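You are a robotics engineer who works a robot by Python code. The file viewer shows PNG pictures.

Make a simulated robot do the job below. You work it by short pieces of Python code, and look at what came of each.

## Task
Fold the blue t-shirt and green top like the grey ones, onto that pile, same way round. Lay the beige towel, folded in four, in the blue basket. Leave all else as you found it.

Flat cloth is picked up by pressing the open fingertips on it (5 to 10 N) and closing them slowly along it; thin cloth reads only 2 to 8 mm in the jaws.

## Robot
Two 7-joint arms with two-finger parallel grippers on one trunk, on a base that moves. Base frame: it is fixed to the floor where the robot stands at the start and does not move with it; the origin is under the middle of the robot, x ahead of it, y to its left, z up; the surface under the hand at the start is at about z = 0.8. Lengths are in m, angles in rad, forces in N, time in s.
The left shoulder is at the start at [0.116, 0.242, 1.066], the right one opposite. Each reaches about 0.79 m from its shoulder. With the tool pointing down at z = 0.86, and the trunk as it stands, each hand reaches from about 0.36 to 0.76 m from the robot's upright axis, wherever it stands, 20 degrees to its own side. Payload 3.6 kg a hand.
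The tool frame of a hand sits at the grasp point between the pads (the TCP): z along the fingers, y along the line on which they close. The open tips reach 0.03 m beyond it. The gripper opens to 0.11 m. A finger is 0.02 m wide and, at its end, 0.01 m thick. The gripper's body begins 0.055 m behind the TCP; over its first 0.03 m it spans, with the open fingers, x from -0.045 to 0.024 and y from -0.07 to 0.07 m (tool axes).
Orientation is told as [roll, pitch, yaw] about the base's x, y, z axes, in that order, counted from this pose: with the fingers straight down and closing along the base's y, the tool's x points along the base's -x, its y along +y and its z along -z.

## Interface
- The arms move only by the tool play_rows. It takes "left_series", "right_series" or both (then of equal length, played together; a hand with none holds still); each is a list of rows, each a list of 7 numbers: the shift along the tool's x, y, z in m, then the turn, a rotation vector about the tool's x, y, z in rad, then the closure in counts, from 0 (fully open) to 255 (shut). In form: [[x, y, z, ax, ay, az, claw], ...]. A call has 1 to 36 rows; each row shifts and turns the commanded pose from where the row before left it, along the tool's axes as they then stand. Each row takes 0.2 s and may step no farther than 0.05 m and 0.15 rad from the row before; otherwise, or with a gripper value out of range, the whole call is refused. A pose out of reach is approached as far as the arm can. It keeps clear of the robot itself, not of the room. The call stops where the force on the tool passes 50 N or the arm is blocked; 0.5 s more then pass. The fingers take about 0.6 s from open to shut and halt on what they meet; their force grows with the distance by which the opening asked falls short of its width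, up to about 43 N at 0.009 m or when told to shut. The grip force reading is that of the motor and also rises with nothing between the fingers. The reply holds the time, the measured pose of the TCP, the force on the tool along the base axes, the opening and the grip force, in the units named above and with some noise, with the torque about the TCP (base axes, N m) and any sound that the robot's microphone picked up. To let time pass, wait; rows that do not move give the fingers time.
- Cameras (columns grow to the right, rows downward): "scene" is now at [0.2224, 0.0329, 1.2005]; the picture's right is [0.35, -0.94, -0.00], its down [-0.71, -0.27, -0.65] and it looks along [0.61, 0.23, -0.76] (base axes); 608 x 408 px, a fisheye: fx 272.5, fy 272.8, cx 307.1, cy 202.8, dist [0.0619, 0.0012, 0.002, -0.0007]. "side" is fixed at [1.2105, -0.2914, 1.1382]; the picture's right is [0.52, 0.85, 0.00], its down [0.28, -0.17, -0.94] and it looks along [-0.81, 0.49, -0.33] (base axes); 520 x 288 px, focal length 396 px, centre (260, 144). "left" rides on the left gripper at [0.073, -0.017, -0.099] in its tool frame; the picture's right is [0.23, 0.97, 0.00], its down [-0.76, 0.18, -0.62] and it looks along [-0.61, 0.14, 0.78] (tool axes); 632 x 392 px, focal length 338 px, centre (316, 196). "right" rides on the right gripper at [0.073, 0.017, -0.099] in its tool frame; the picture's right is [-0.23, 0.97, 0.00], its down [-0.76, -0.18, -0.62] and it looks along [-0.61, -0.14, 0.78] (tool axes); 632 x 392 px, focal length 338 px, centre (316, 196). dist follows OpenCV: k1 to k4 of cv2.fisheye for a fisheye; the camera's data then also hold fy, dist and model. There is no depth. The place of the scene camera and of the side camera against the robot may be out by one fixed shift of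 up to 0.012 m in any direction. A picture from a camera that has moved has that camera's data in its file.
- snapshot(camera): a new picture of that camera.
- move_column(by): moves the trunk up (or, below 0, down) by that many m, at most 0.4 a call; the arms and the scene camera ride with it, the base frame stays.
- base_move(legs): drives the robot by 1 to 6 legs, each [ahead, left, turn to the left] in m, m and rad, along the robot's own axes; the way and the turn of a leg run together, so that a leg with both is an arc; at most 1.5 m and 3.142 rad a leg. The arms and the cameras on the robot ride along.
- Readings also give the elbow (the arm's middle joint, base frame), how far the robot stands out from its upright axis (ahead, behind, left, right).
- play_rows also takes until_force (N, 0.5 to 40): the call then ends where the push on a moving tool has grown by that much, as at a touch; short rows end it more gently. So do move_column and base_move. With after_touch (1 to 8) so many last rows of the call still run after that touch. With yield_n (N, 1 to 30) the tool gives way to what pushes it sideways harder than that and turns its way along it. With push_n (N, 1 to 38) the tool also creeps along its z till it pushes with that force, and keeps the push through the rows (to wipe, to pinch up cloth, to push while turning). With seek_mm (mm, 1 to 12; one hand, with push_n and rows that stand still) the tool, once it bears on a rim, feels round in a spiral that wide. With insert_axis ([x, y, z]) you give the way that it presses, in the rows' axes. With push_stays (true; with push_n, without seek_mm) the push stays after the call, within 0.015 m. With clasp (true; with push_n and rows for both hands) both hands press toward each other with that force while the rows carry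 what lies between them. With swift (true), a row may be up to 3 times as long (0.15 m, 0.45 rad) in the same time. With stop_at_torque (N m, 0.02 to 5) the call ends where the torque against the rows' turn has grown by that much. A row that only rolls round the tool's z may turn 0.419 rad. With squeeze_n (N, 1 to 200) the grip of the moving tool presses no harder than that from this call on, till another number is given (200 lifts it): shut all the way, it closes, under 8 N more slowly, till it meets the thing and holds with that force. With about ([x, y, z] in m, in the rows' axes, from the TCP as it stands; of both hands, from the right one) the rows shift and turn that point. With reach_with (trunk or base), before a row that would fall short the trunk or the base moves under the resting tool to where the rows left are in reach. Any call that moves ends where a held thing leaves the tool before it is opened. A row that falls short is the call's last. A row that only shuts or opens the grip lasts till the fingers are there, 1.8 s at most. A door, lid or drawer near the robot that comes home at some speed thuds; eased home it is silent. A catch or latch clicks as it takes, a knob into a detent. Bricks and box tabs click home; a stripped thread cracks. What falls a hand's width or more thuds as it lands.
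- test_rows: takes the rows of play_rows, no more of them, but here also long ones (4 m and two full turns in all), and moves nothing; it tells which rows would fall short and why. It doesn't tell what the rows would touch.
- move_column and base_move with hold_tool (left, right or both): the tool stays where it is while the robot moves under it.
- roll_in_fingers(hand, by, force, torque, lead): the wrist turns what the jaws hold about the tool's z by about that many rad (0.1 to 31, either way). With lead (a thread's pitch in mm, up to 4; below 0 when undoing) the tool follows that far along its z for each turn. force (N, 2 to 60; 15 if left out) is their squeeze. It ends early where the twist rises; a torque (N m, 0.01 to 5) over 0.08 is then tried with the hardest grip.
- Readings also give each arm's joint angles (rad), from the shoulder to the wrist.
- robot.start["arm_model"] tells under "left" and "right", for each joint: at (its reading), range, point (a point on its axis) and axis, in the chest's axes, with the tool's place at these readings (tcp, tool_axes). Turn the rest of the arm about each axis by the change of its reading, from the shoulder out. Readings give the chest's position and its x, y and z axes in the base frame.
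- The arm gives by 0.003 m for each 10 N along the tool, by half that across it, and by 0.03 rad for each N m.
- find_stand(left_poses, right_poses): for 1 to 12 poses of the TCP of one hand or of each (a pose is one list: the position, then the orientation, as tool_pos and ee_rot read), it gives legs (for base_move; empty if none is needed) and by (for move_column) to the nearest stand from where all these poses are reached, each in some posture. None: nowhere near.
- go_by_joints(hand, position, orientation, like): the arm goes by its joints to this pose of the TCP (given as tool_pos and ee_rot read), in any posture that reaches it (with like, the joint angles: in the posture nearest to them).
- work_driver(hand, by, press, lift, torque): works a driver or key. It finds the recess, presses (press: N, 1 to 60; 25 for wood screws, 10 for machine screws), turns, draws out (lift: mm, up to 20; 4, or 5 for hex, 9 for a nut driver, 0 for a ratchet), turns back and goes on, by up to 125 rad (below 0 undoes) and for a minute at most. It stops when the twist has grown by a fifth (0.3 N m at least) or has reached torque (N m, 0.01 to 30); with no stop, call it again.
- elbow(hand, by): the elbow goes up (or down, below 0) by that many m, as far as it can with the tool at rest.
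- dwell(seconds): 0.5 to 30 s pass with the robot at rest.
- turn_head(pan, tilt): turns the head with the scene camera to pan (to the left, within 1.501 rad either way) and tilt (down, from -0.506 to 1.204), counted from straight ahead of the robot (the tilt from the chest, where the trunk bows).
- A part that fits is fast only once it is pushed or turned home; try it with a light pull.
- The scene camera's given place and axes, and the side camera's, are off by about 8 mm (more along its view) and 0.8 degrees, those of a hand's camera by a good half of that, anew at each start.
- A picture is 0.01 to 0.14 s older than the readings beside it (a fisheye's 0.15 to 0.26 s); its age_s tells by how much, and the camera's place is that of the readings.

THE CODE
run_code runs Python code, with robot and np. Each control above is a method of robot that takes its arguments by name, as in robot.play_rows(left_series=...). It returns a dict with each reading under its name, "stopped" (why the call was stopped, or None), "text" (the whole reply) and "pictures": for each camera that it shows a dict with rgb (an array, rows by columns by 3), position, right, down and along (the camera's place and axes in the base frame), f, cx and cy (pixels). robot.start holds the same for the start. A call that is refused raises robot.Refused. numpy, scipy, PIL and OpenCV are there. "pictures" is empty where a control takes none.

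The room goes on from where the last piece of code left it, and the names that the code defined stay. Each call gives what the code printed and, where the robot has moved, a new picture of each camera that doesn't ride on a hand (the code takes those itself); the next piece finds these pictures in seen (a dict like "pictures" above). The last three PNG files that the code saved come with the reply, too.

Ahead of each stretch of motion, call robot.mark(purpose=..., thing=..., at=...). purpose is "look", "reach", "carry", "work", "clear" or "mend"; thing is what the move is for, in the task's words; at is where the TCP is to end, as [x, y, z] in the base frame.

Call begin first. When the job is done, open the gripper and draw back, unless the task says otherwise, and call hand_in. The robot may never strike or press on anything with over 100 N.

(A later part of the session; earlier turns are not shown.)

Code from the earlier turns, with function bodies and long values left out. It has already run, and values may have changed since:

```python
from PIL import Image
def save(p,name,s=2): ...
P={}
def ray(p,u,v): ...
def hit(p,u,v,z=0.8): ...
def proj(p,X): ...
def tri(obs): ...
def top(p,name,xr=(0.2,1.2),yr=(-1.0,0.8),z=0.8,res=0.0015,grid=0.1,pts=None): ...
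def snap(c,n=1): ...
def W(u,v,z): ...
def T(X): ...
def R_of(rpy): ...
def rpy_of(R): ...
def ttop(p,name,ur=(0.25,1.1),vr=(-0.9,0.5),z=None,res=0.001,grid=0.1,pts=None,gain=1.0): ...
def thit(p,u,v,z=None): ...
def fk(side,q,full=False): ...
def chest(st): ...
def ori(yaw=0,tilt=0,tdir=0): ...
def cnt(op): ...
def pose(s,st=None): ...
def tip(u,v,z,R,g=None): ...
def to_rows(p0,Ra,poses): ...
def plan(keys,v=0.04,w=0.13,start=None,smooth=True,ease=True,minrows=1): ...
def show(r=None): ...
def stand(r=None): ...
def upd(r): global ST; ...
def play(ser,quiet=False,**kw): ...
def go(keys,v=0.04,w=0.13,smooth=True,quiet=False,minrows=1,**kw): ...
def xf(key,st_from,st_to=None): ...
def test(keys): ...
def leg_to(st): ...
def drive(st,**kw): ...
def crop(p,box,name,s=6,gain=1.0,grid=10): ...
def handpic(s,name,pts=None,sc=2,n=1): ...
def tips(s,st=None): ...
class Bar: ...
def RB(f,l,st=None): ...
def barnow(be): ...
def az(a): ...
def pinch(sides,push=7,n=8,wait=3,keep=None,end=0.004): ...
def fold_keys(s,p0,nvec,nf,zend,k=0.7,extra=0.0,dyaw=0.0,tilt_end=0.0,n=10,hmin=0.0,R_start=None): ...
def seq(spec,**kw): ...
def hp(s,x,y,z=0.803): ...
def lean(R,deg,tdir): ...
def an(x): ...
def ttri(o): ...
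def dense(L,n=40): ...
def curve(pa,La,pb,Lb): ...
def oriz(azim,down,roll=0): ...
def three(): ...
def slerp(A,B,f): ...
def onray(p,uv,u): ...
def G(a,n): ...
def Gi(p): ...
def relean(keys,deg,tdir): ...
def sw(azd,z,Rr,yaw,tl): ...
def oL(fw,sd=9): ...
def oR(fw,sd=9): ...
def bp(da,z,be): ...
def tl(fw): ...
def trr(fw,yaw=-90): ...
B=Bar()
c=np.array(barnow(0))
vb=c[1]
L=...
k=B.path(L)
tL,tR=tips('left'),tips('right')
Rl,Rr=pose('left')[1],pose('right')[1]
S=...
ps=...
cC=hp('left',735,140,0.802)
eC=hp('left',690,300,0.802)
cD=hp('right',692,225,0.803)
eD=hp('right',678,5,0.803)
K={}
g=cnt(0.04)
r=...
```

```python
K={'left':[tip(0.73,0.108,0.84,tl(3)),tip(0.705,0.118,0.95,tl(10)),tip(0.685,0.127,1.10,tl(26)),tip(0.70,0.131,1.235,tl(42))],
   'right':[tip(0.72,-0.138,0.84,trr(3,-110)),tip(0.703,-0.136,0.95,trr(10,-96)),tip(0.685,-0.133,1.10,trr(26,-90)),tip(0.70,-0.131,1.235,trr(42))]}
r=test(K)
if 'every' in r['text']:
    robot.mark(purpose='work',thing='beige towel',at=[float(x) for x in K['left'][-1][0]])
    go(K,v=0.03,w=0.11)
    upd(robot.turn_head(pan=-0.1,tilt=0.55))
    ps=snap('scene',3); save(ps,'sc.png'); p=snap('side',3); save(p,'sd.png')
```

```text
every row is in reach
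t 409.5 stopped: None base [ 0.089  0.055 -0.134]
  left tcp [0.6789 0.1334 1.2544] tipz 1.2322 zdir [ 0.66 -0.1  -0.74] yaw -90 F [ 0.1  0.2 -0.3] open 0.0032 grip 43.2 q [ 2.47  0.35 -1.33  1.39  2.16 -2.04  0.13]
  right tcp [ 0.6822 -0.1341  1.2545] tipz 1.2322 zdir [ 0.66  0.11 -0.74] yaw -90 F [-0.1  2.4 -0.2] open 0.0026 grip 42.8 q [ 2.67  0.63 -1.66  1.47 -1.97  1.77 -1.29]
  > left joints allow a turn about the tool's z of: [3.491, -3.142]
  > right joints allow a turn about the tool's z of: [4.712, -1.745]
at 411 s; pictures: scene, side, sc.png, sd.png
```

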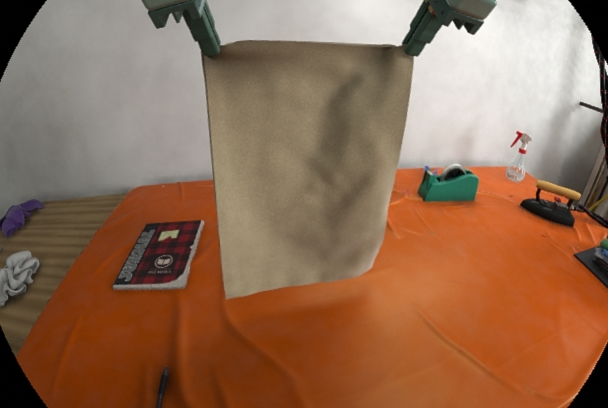

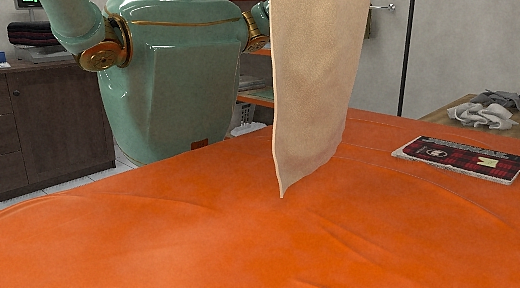

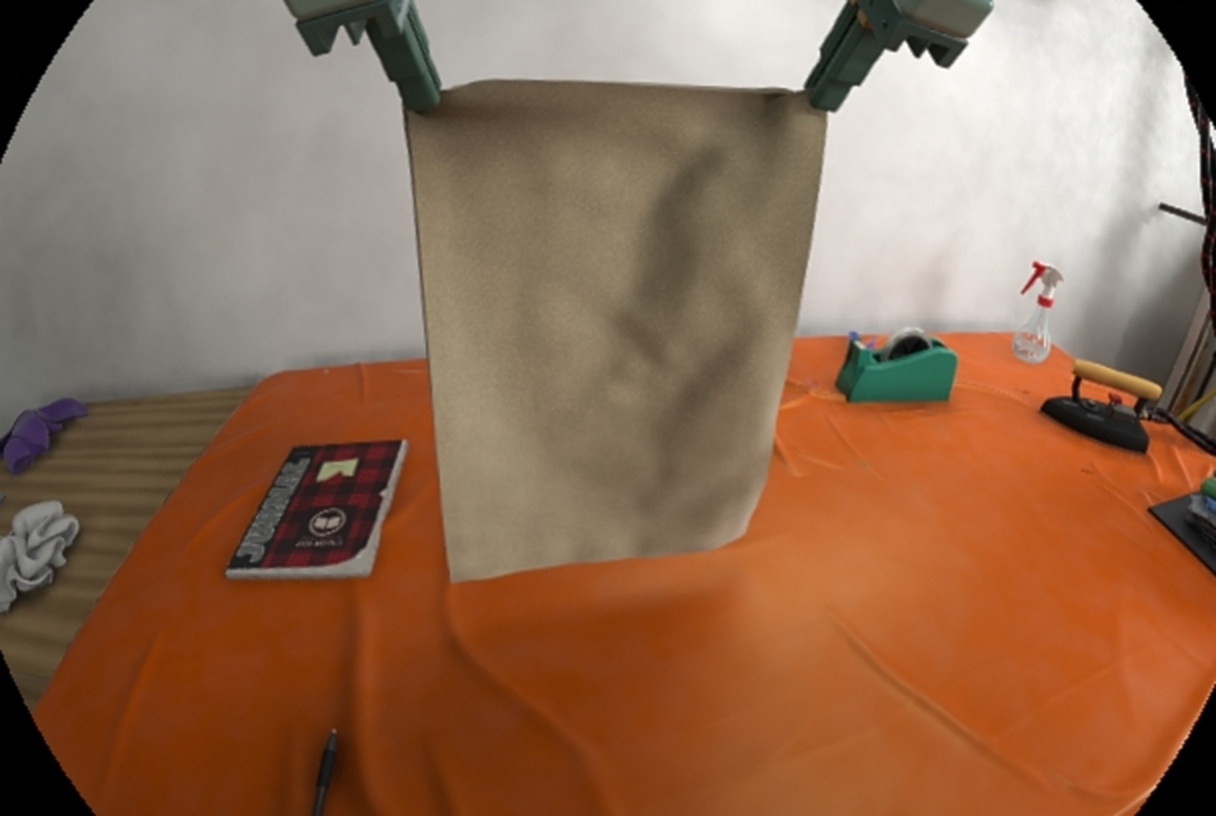

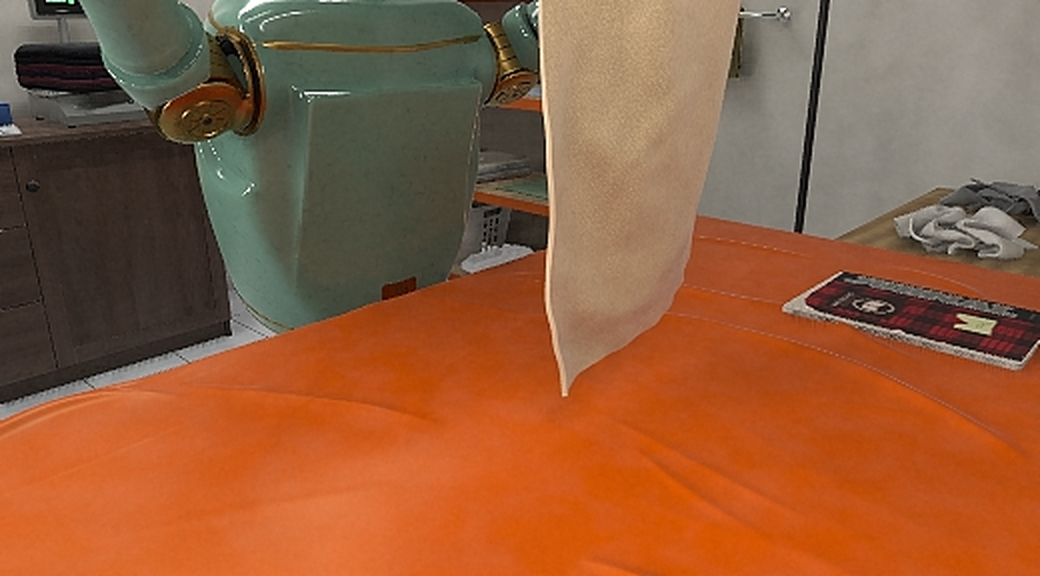

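```python
for nm,L_ in dict(bl=[(ps,450/2,582/2),(p,684/2,277/2)],br=[(ps,745/2,537/2),(p,565/2,396/2)]).items():
    q,e=ttri(L_); print(nm,q.round(3),e.round(4))
for z in (0.855,0.865): print([thit(ps,x/2,y/2,z).round(3) for x,y in ((450,582),(520,570),(600,561),(700,551),(745,537))])
crop(p,(250,100,370,210),'cr.png',s=8)
a=snap('left'); b=snap('right'); Image.fromarray(np.hstack([a['rgb'],b['rgb']])).save('hh.png')
```

```text
bl [0.649 0.152 0.862] [0.0035 0.0035]
br [ 0.711 -0.127  0.834] [0.0035 0.0035]
[array([0.659, 0.157, 0.855]), array([0.67 , 0.094, 0.855]), array([0.675, 0.021, 0.855]), array([ 0.677, -0.072,  0.855]), array([ 0.688, -0.12 ,  0.855])]
[array([0.651, 0.154, 0.865]), array([0.661, 0.093, 0.865]), array([0.666, 0.022, 0.865]), array([ 0.667, -0.069,  0.865]), array([ 0.679, -0.115,  0.865])]
at 413 s; pictures: cr.png, hh.png
```

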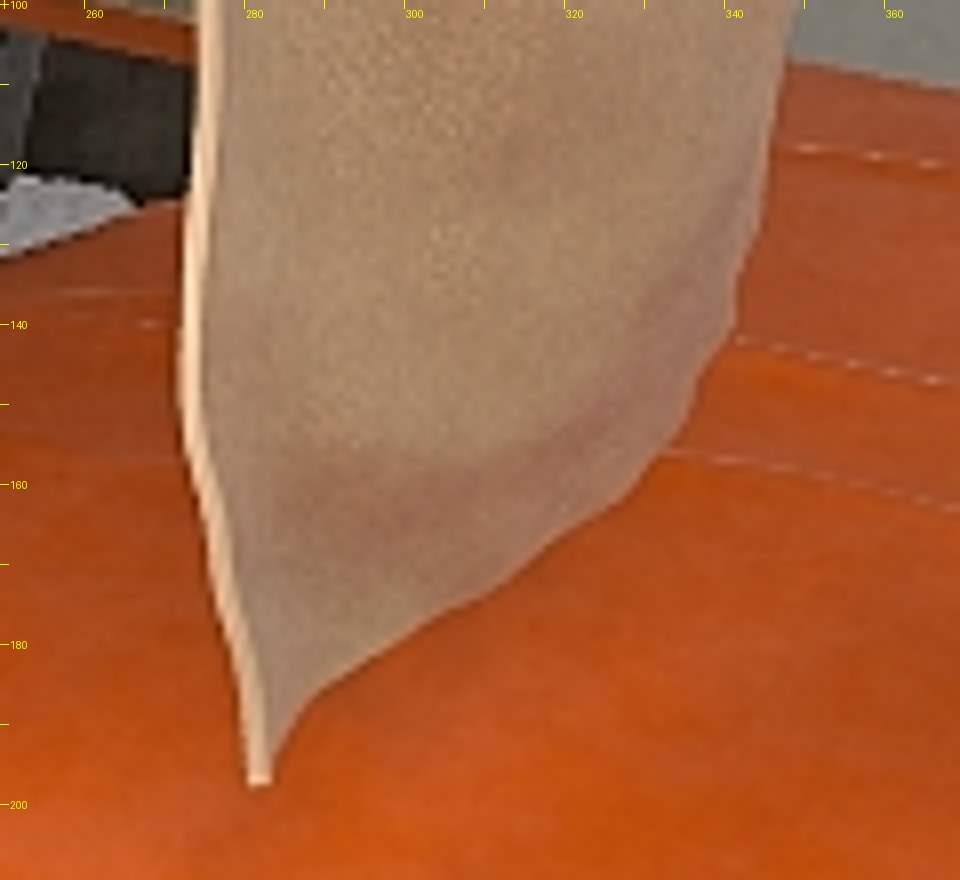

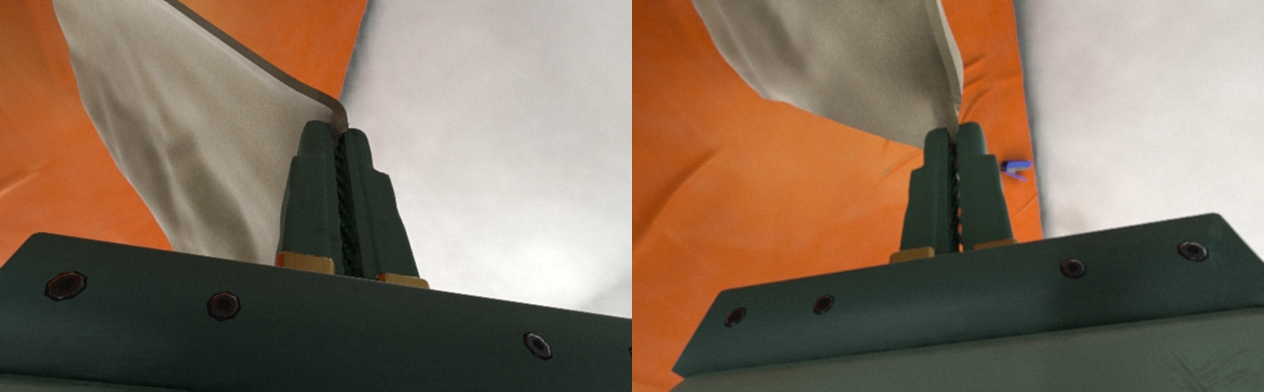

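```python
B=Bar(); c=np.array(barnow(0)); print(c); vb=0.0
L=[tuple(c),(0.56,vb,1.235,90,6),(0.505,vb,1.222,90,8),(0.53,vb,1.185,90,5),(0.575,vb,1.145,90,-2),(0.665,vb,1.055,90,-16),(0.76,vb,0.96,90,-27),(0.785,vb,0.93,90,-30)]
L2=[(0.74,vb,0.96,90,-34),(0.66,vb,0.965,90,-34),(0.56,vb,0.91,90,-32),(0.505,vb,0.825,90,-30),(0.47,vb,0.815,90,-42)]
r=test(B.keys(L[1:]+L2,n=1))
if 'every' in r['text']:
    k=B.path(L)
    robot.mark(purpose='work',thing='beige towel',at=[float(x) for x in k['left'][-1][0]])
    go(k,v=0.026,w=0.1)
    upd(robot.turn_head(pan=-0.1,tilt=0.8))
    ps=snap('scene',3); save(ps,'sc.png'); p=snap('side',3); save(p,'sd.png')
    ttop(ps,'tt.png',ur=(0.4,0.85),vr=(-0.3,0.25),res=0.0006,z=0.803,grid=0.05)
```

```text
[ 0.7003 -0.0004  1.2319 90.7054  0.    ]
every row is in reach
t 419.0 stopped: None base [ 0.089  0.055 -0.134]
  left tcp [0.7791 0.1336 0.9585] tipz 0.9293 zdir [ 0.21 -0.11 -0.97] yaw -91 F [0.3 0.  0.1] open 0.0031 grip 43.1 q [ 1.91  0.22 -1.38  1.    2.05 -1.88 -0.22]
  right tcp [ 0.7795 -0.1347  0.9594] tipz 0.9302 zdir [ 0.2   0.1  -0.97] yaw -91 F [0.1 0.6 0.1] open 0.0026 grip 43.2 q [ 2.    0.47 -1.56  1.11 -2.08  1.78 -1.48]
  > left joints allow a turn about the tool's z of: [2.793, -3.665]
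  > right joints allow a turn about the tool's z of: [4.712, -1.571]
at 420 s; pictures: scene, side, sc.png, sd.png, tt.png
```

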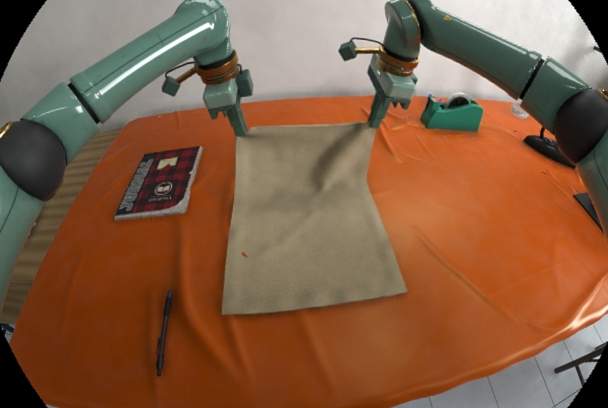

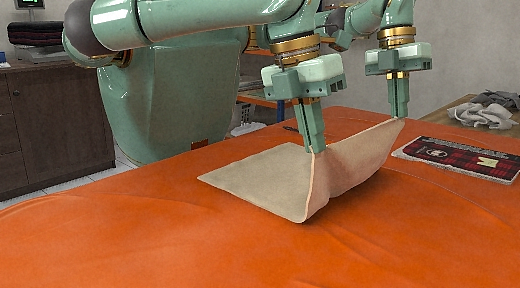

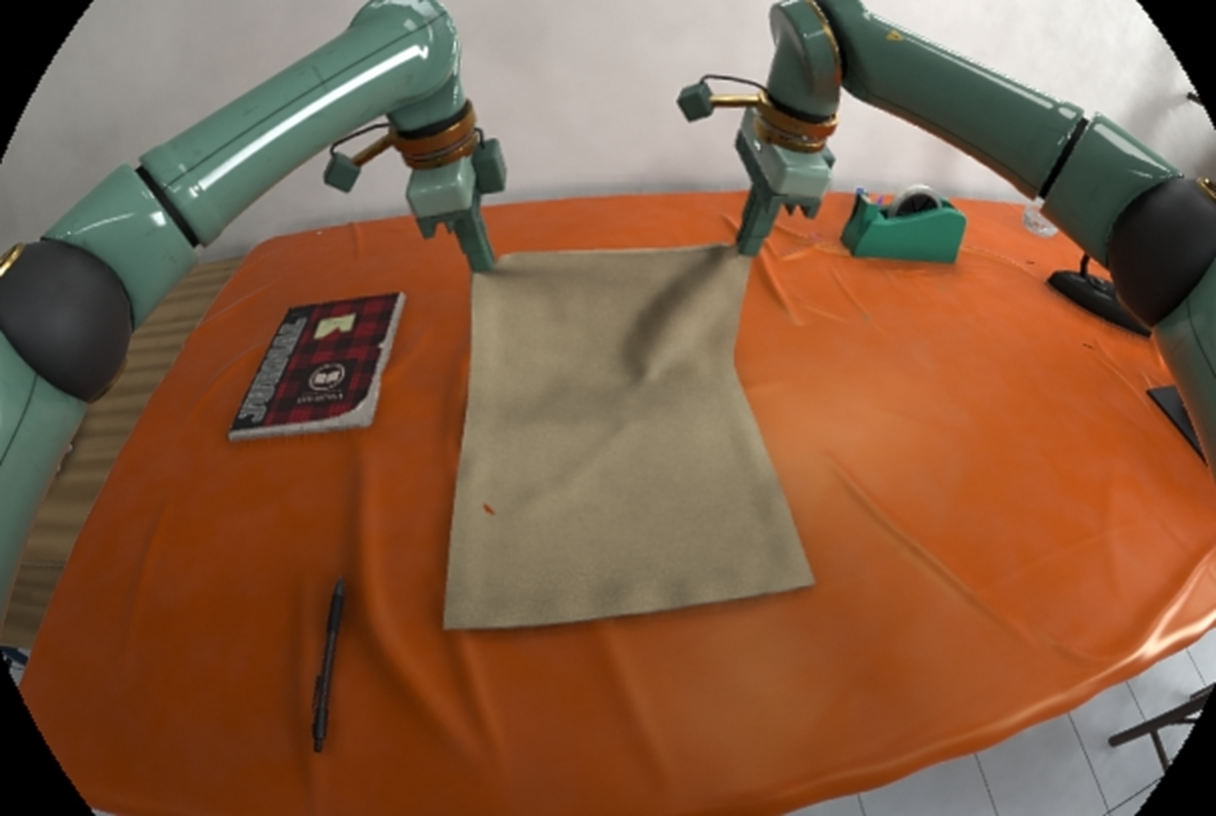

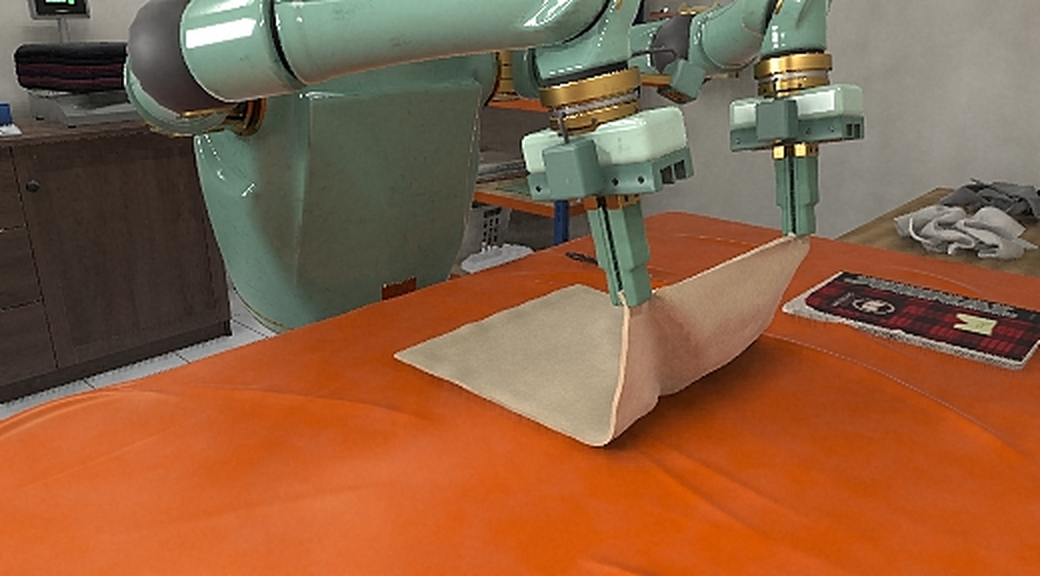

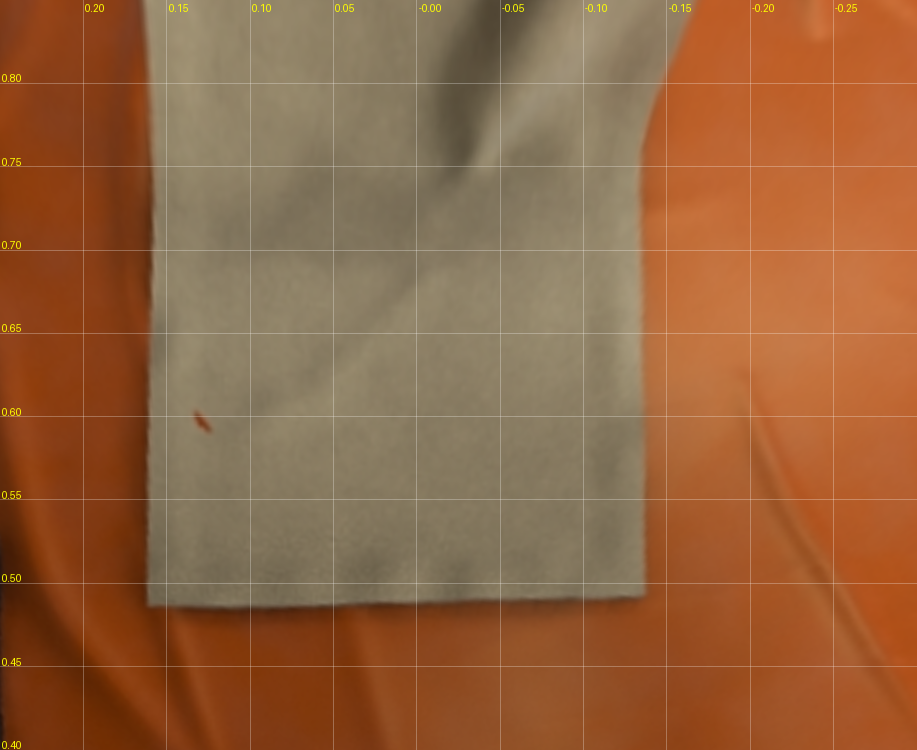

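```python
for x,y in ((472,272),(753,255),(620,251)): print(onray(ps,(x/2-.25,y/2-.25),0.787).round(3))
B=Bar(); c=np.array(barnow(0)); print(c)
vb=0.012
L=[tuple(c),(0.745,0.004,0.958,90.8,-3),(0.665,0.009,0.962,91,-3),(0.57,vb,0.915,91.1,-1),(0.518,vb,0.855,91.2,0),(0.503,vb,0.817,91.2,0)]
k=B.path(L); r=test(k)
if 'every' in r['text']:
    robot.mark(purpose='work',thing='beige towel',at=[float(x) for x in k['left'][-1][0]])
    go(k,v=0.024,w=0.1)
    ps=snap('scene',3); save(ps,'sc.png'); p=snap('side',3); save(p,'sd.png')
    a=snap('left'); b=snap('right'); P['left']=a; P['right']=b; Image.fromarray(np.hstack([a['rgb'],b['rgb']])).save('hh.png')
```

```text
[0.787 0.136 0.927]
[ 0.787 -0.144  0.928]
[ 0.787 -0.009  0.938]
[ 0.7853 -0.0008  0.93   90.0724  0.    ]
every row is in reach
t 423.9 stopped: None base [ 0.089  0.055 -0.134]
  left tcp [0.4935 0.1452 0.8467] tipz 0.8175 zdir [ 0.2  -0.11 -0.97] yaw -90 F [0.3 0.1 0.5] open 0.0031 grip 43.2 q [ 1.78  0.62 -1.63  2.37  1.79 -1.78  0.75]
  right tcp [ 0.4992 -0.1208  0.8476] tipz 0.8183 zdir [ 0.2   0.1  -0.98] yaw -90 F [0.1 0.3 0.4] open 0.0026 grip 43.1 q [ 1.74  0.96 -1.58  2.44 -2.41  1.73 -0.61]
  > left joints allow a turn about the tool's z of: [3.84, -2.269]
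  > right joints allow a turn about the tool's z of: [4.014, -2.793]
at 424 s; pictures: scene, side, sc.png, sd.png, hh.png
```

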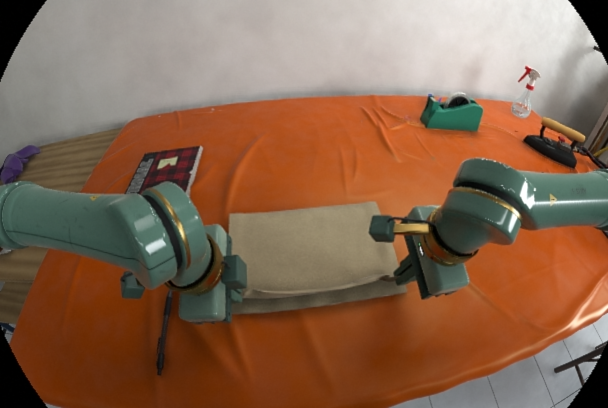

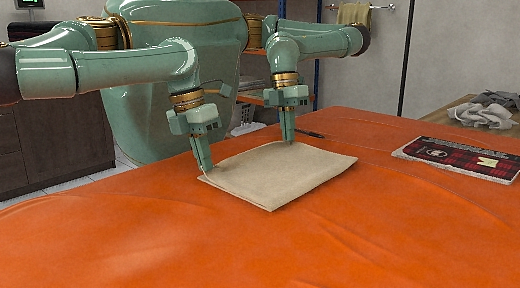

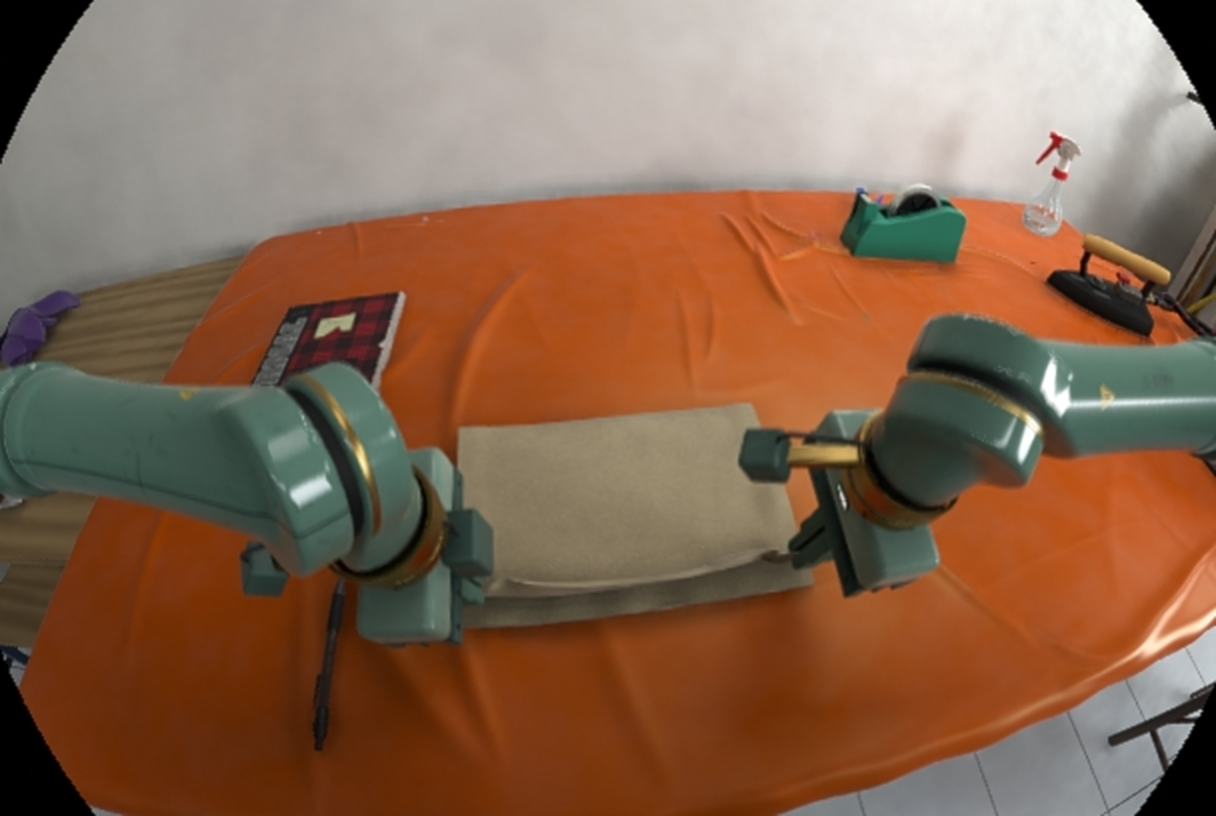

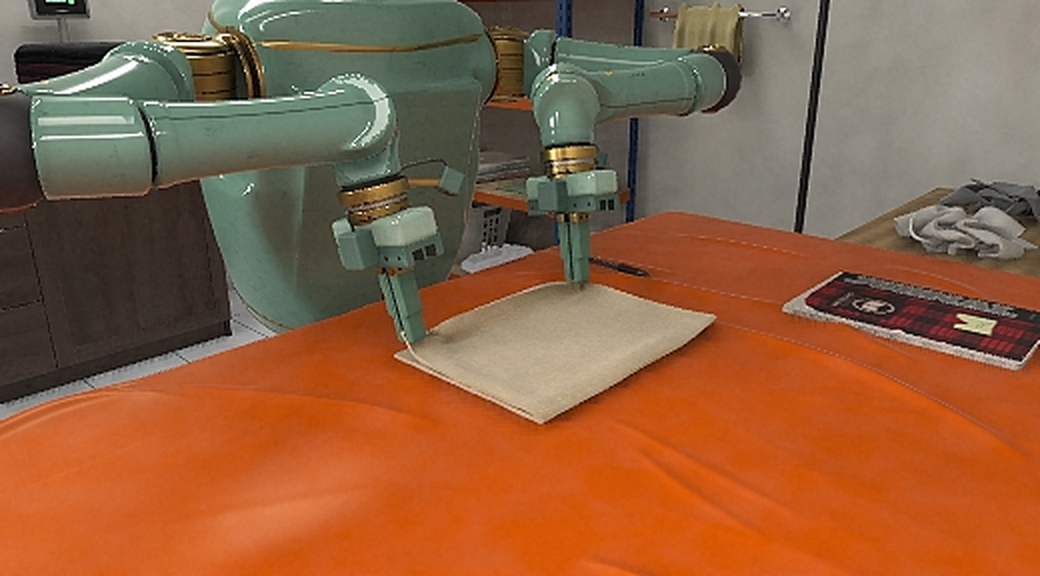

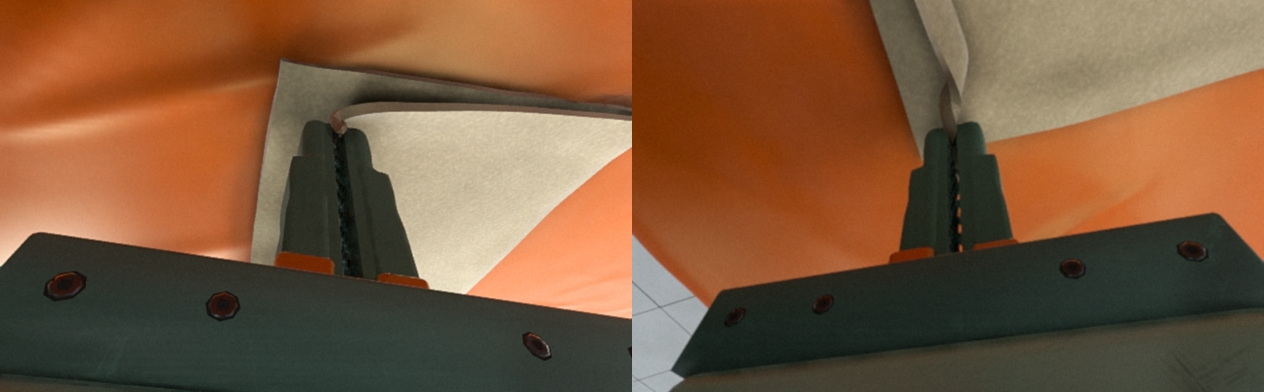

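```python
print('L lower',thit(a,281,60,0.804).round(4),thit(a,400,78,0.803).round(4),'upper',thit(a,345,110,0.817).round(4),thit(a,450,104,0.809).round(4),thit(a,600,111,0.807).round(4))
print('R lower',thit(b,288,152,0.804).round(4),thit(b,240,3,0.804).round(4),'upper',thit(b,350,141,0.815).round(4),thit(b,500,110,0.807).round(4),thit(b,625,72,0.807).round(4))
print(tips('left'),tips('right'))
for x,y in ((459,427),(752,404)): print('crease',thit(ps,x/2-.25,y/2-.25,0.806).round(3))
print(ttri([(ps,459/2,427/2),(p,716/2,317/2)]),ttri([(ps,752/2,404/2),(p,541/2,421/2)]))
```

```text
L lower [0.4812 0.1711 0.804 ] [0.5338 0.1708 0.803 ] upper [0.5079 0.1604 0.817 ] [0.5598 0.1649 0.809 ] [0.6503 0.1712 0.807 ]
R lower [ 0.4933 -0.1227  0.804 ] [ 0.492  -0.0587  0.804 ] upper [ 0.5217 -0.1211  0.815 ] [ 0.5994 -0.1307  0.807 ] [ 0.665  -0.1295  0.807 ]
[0.4996 0.1419 0.8175] [ 0.5051 -0.1177  0.8183]
crease [0.696 0.163 0.806]
crease [ 0.696 -0.137  0.806]
(array([0.6846, 0.1599, 0.8188]), array([0.0015, 0.0015])) (array([ 0.6944, -0.1354,  0.8086]), array([0.0017, 0.0017]))
at 424 s; pictures: none, as the robot has not moved
```

```python
tL,tR=tips('left'),tips('right'); Rl,Rr=pose('left')[1],pose('right')[1]; g=cnt(0.02)
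S={}
for s,t,R_,dv in (('left',tL,Rl,0.006),('right',tR,Rr,-0.002)):
    S[s]=[tip(t[0],t[1]+dv,0.812,lean(R_,-2,0),255),tip(t[0],t[1]+dv,0.812,lean(R_,-3,0),g),tip(t[0]-0.002,t[1]+dv,0.812,lean(R_,-4,0),g),tip(t[0]-0.016,t[1]+dv,0.812,lean(R_,-9,0),g),tip(t[0]-0.03,t[1]+dv,0.813,lean(R_,-14,0),g),tip(t[0]-0.032,t[1]+dv,0.84,lean(R_,-16,0),g)]
g=cnt(0.042)
def fL(sd=0): return lean(ori(-180,4,180),sd,90)
def fR(sd=0): return lean(ori(0,5,0),sd,90)
K={'left':[tip(0.52,0.175,0.89,ori(-105,4,-90),g),tip(0.63,0.185,0.895,ori(-150,0,0),g),tip(0.668,0.158,0.862,fL(),g)],
   'right':[tip(0.478,-0.09,0.885,ori(-78,4,90),g),tip(0.49,0.03,0.895,ori(-35,3,40),g),tip(0.503,0.148,0.862,fR(),g)]}
K2={'left':[tip(0.668,0.158,0.80,fL()),tip(0.67,0.01,0.92,fL(8)),tip(0.672,-0.11,0.82,fL(12)),tip(0.672,-0.14,0.82,fL(6))],'right':[tip(0.503,0.148,0.80,fR()),tip(0.505,0.0,0.92,fR(8)),tip(0.508,-0.12,0.82,fR(12)),tip(0.508,-0.15,0.82,fR(6))]}
r=test({s:S[s]+K[s]+K2[s] for s in S})
```

```text
left hand would fall short: row 12, 13 (row 12: joint 2 at its end (1 is at the shoulder); short by 0.109 m and 0.052 rad; no clear posture reaches the last pose from here; it does with the base 0.0 m ahead and -0.1 to the left and the trunk moved by -0.15; with reach_with the robot looks for a place from which the rows are in reach)
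at 424 s; pictures: scene, side
```

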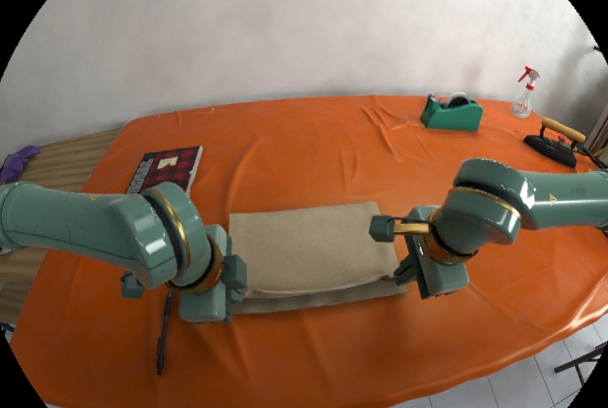

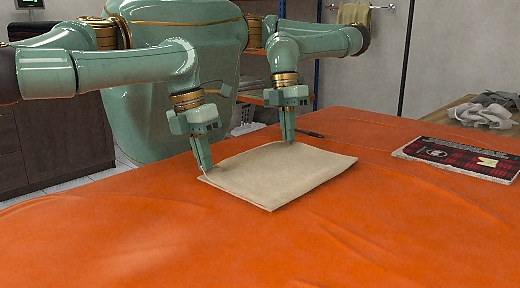

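```python
def fF(sd=0): return lean(ori(-180,4,180),sd,-90)   # far hand, camera away
def fN(sd=0): return lean(ori(0,5,0),sd,-90)        # near hand, camera toward me
K={'right':[tip(0.52,-0.15,0.89,ori(-105,4,90),g),tip(0.63,-0.16,0.895,ori(-150,0,0),g),tip(0.672,-0.12,0.862,fF(),g)],
   'left':[tip(0.472,0.12,0.885,ori(-78,4,-90),g),tip(0.49,0.0,0.895,ori(-35,3,-40),g),tip(0.507,-0.11,0.862,fN(),g)]}
K2={'right':[tip(0.672,-0.122,0.798,fF()),tip(0.67,0.01,0.92,fF(4)),tip(0.668,0.135,0.82,fF(0)),tip(0.668,0.165,0.82,fF(-8))],'left':[tip(0.507,-0.112,0.798,fN()),tip(0.505,0.02,0.92,fN(4)),tip(0.502,0.14,0.82,fN(6)),tip(0.502,0.17,0.82,fN(0))]}
r=test({s:S[s]+K[s]+K2[s] for s in S})
```

```text
every row is in reach
at 424 s; pictures: scene, side
```

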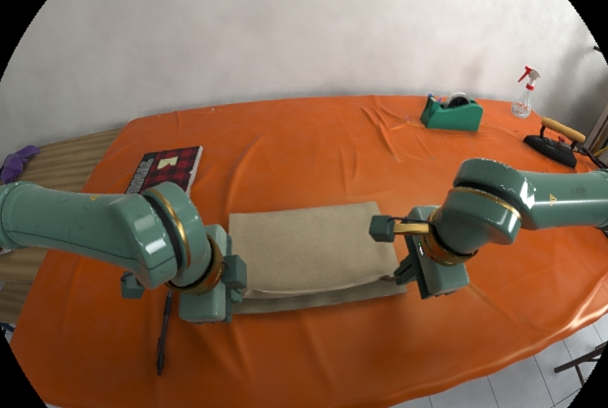

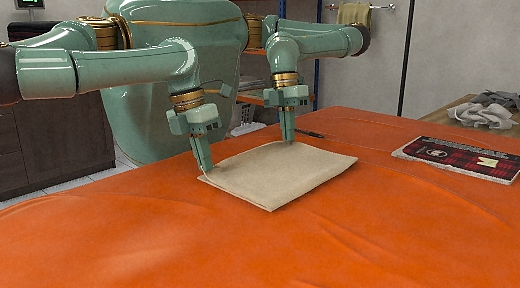

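```python
robot.mark(purpose='clear',thing='beige towel',at=[float(x) for x in S['left'][-1][0]])
seq(S,quiet=True)
robot.mark(purpose='reach',thing='beige towel',at=[float(x) for x in K['right'][-1][0]])
go(K,v=0.035,w=0.135)
handpic('left','hl.png',n=2); handpic('right','hr.png',n=2)
ps=snap('scene',2); p=snap('side',2); save(p,'sd.png')
```

```text
t 429.3 stopped: None base [ 0.089  0.055 -0.134]
  left tcp [ 0.5055 -0.111   0.8916] tipz 0.8617 zdir [ 0.08  0.   -1.  ] yaw 0 F [ 0.7 -0.2  0.1] open 0.0421 grip 0.1 q [ 2.22 -0.34 -1.85  1.4   2.35 -1.5   2.09]
  right tcp [ 0.6733 -0.1191  0.8906] tipz 0.8607 zdir [-0.07 -0.   -1.  ] yaw 180 F [ 0.  -0.7  0.9] open 0.0416 grip 0.1 q [ 1.81  0.55 -1.47  1.47 -2.27  2.1   0.2 ]
  > left joints allow a turn about the tool's z of: [5.76, -1.047]
  > right joints allow a turn about the tool's z of: [3.142, -3.316]
at 429 s; pictures: scene, side, hl.png, hr.png, sd.png
```

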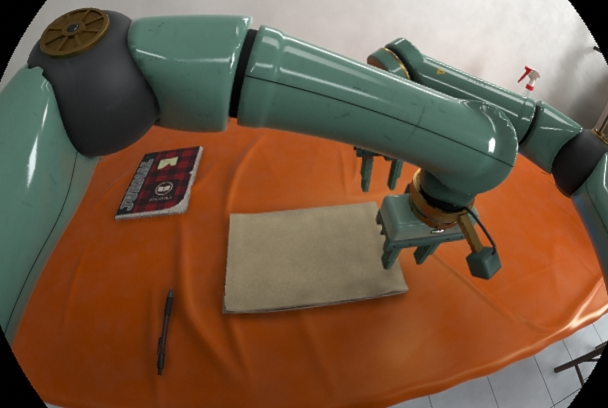

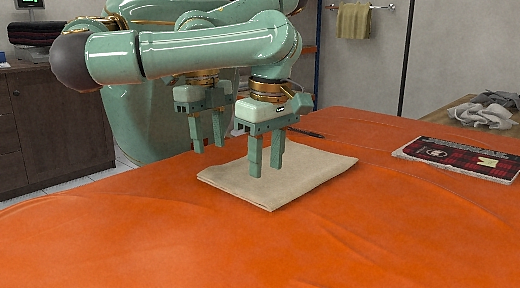

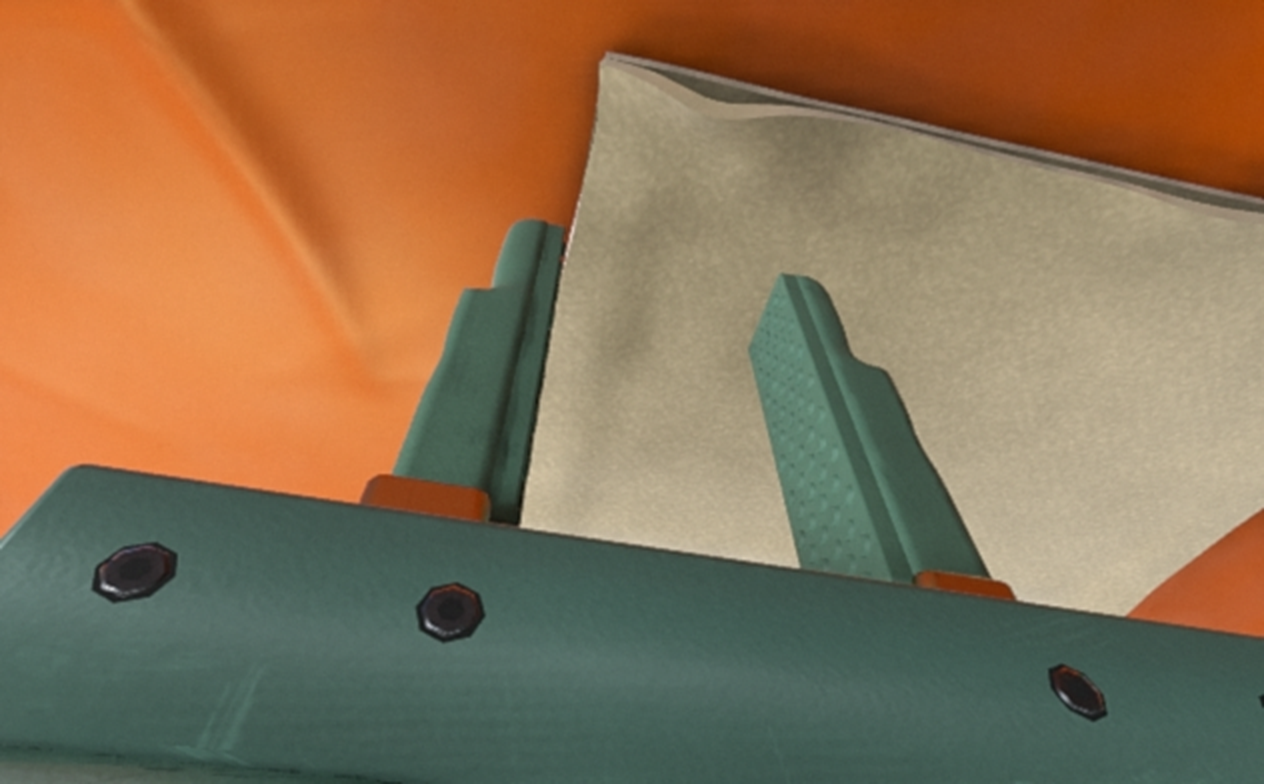

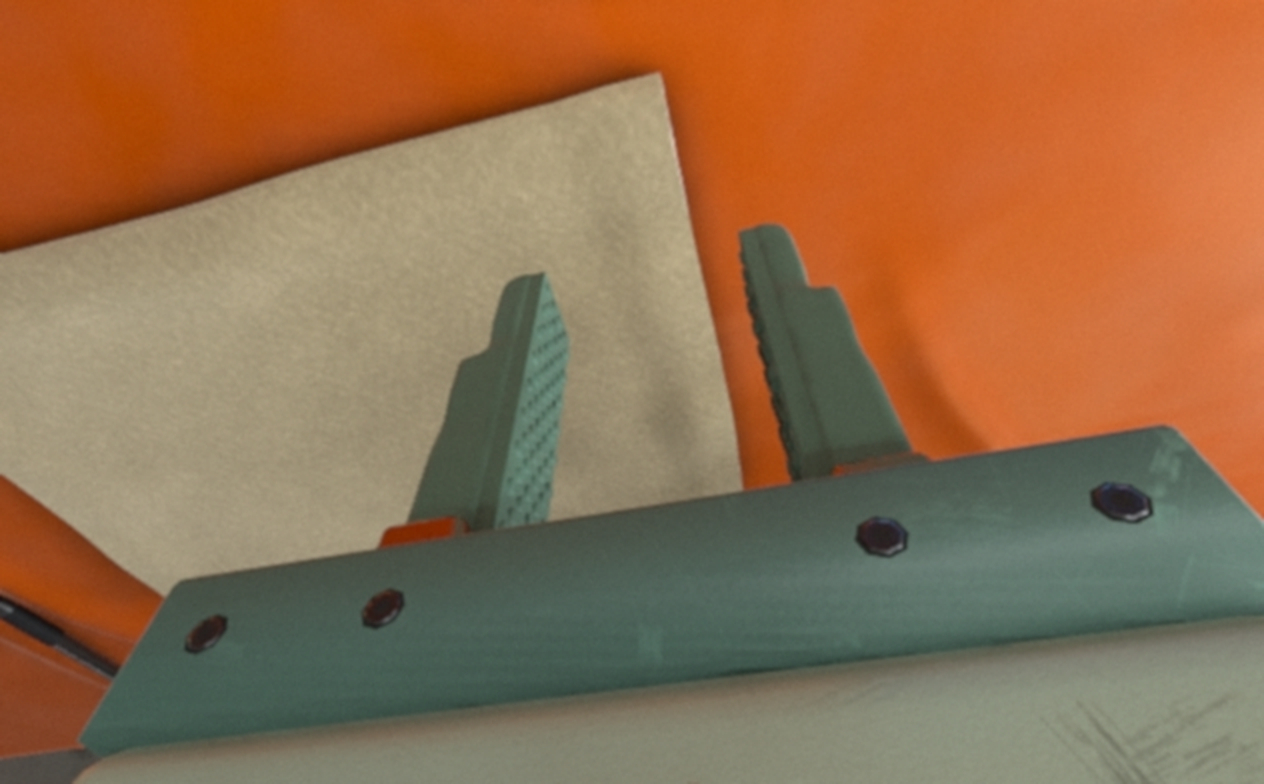

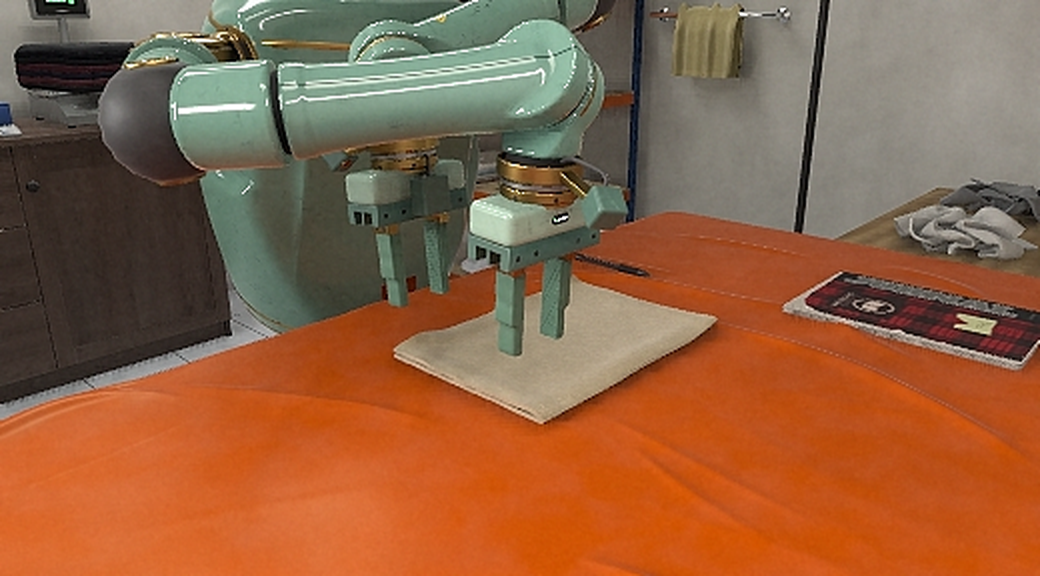

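```python
cN=hp('left',602,60,0.806); eN=hp('left',570,235,0.806); cF=hp('right',660,73,0.807); eF=hp('right',712,330,0.806); print(cN,eN,cF,eF)
g=cnt(0.044)
for sdl in (-5,-3,0):
    K={'left':[tip(cN[0]+0.018,cN[1]-0.007+0.022,0.832,fN(sdl),g),tip(cN[0]+0.019,cN[1]-0.007+0.022,0.81,fN(sdl),g)],
       'right':[tip(cF[0]-0.019,cF[1]-0.007+0.022,0.832,fF(-5),g),tip(cF[0]-0.02,cF[1]-0.007+0.022,0.81,fF(-5),g)]}
    r=test({'left':K['left']+[tip(cN[0]+0.019,cN[1]-0.007+0.022,0.798,fN(sdl),g)],'right':K['right']+K['right'][-1:]})
    if 'every' in r['text']: print(sdl); break
```

```text
[ 0.4801 -0.1267  0.806 ] [ 0.5302 -0.1261  0.806 ] [ 0.6984 -0.1334  0.807 ] [ 0.6152 -0.134   0.806 ]
every row is in reach
-5
at 429 s; pictures: scene, side
```

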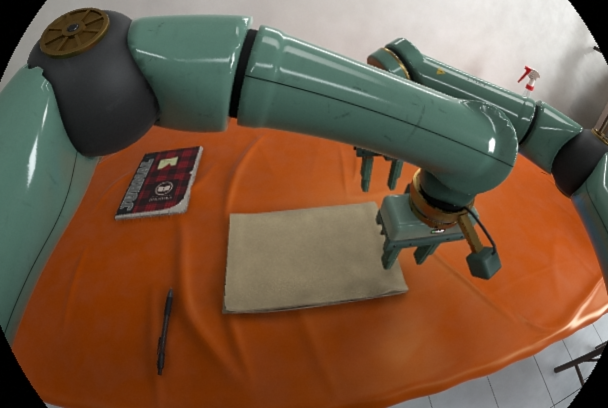

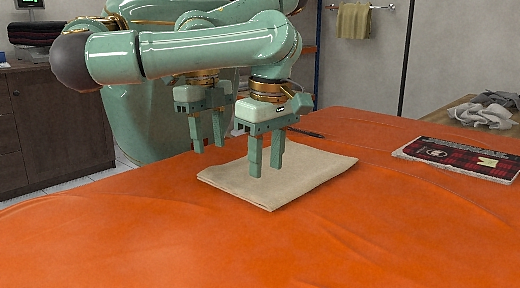

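```python
go(K,v=0.025,w=0.1,quiet=True)
a=snap('left'); b=snap('right')
r=pinch(['left','right'],keep={'left':1,'right':-1},wait=5,end=0.007)
c_=snap('left'); d_=snap('right')
Image.fromarray(np.vstack([np.hstack([a['rgb'],b['rgb']]),np.hstack([c_['rgb'],d_['rgb']])])).save('hh.png')
print(tips('left'),tips('right')); p=snap('side',2); crop(p,(170,110,380,230),'sd.png',s=5)
```

```text
t 433.6 stopped: None base [ 0.089  0.054 -0.134]
  left tcp [ 0.4963 -0.0967  0.8348] tipz 0.8050 zdir [ 0.09  0.08 -0.99] yaw -0 F [ 1.9 -4.7  9.6] open 0.0085 grip 32.8 q [ 2.03 -0.34 -1.86  1.43  2.2  -1.61  2.21]
  right tcp [ 0.68   -0.1029  0.8285] tipz 0.7987 zdir [-0.08  0.09 -0.99] yaw -180 F [-1.4 -3.4  7.1] open 0.0059 grip 26.1 q [ 1.65  0.53 -1.41  1.41 -2.26  1.94  0.23]
  > left joints allow a turn about the tool's z of: [5.76, -0.873]
  > right joints allow a turn about the tool's z of: [2.967, -3.316]
[ 0.4992 -0.0944  0.805 ] [ 0.6778 -0.1002  0.7987]
at 434 s; pictures: scene, side, hh.png, sd.png
```

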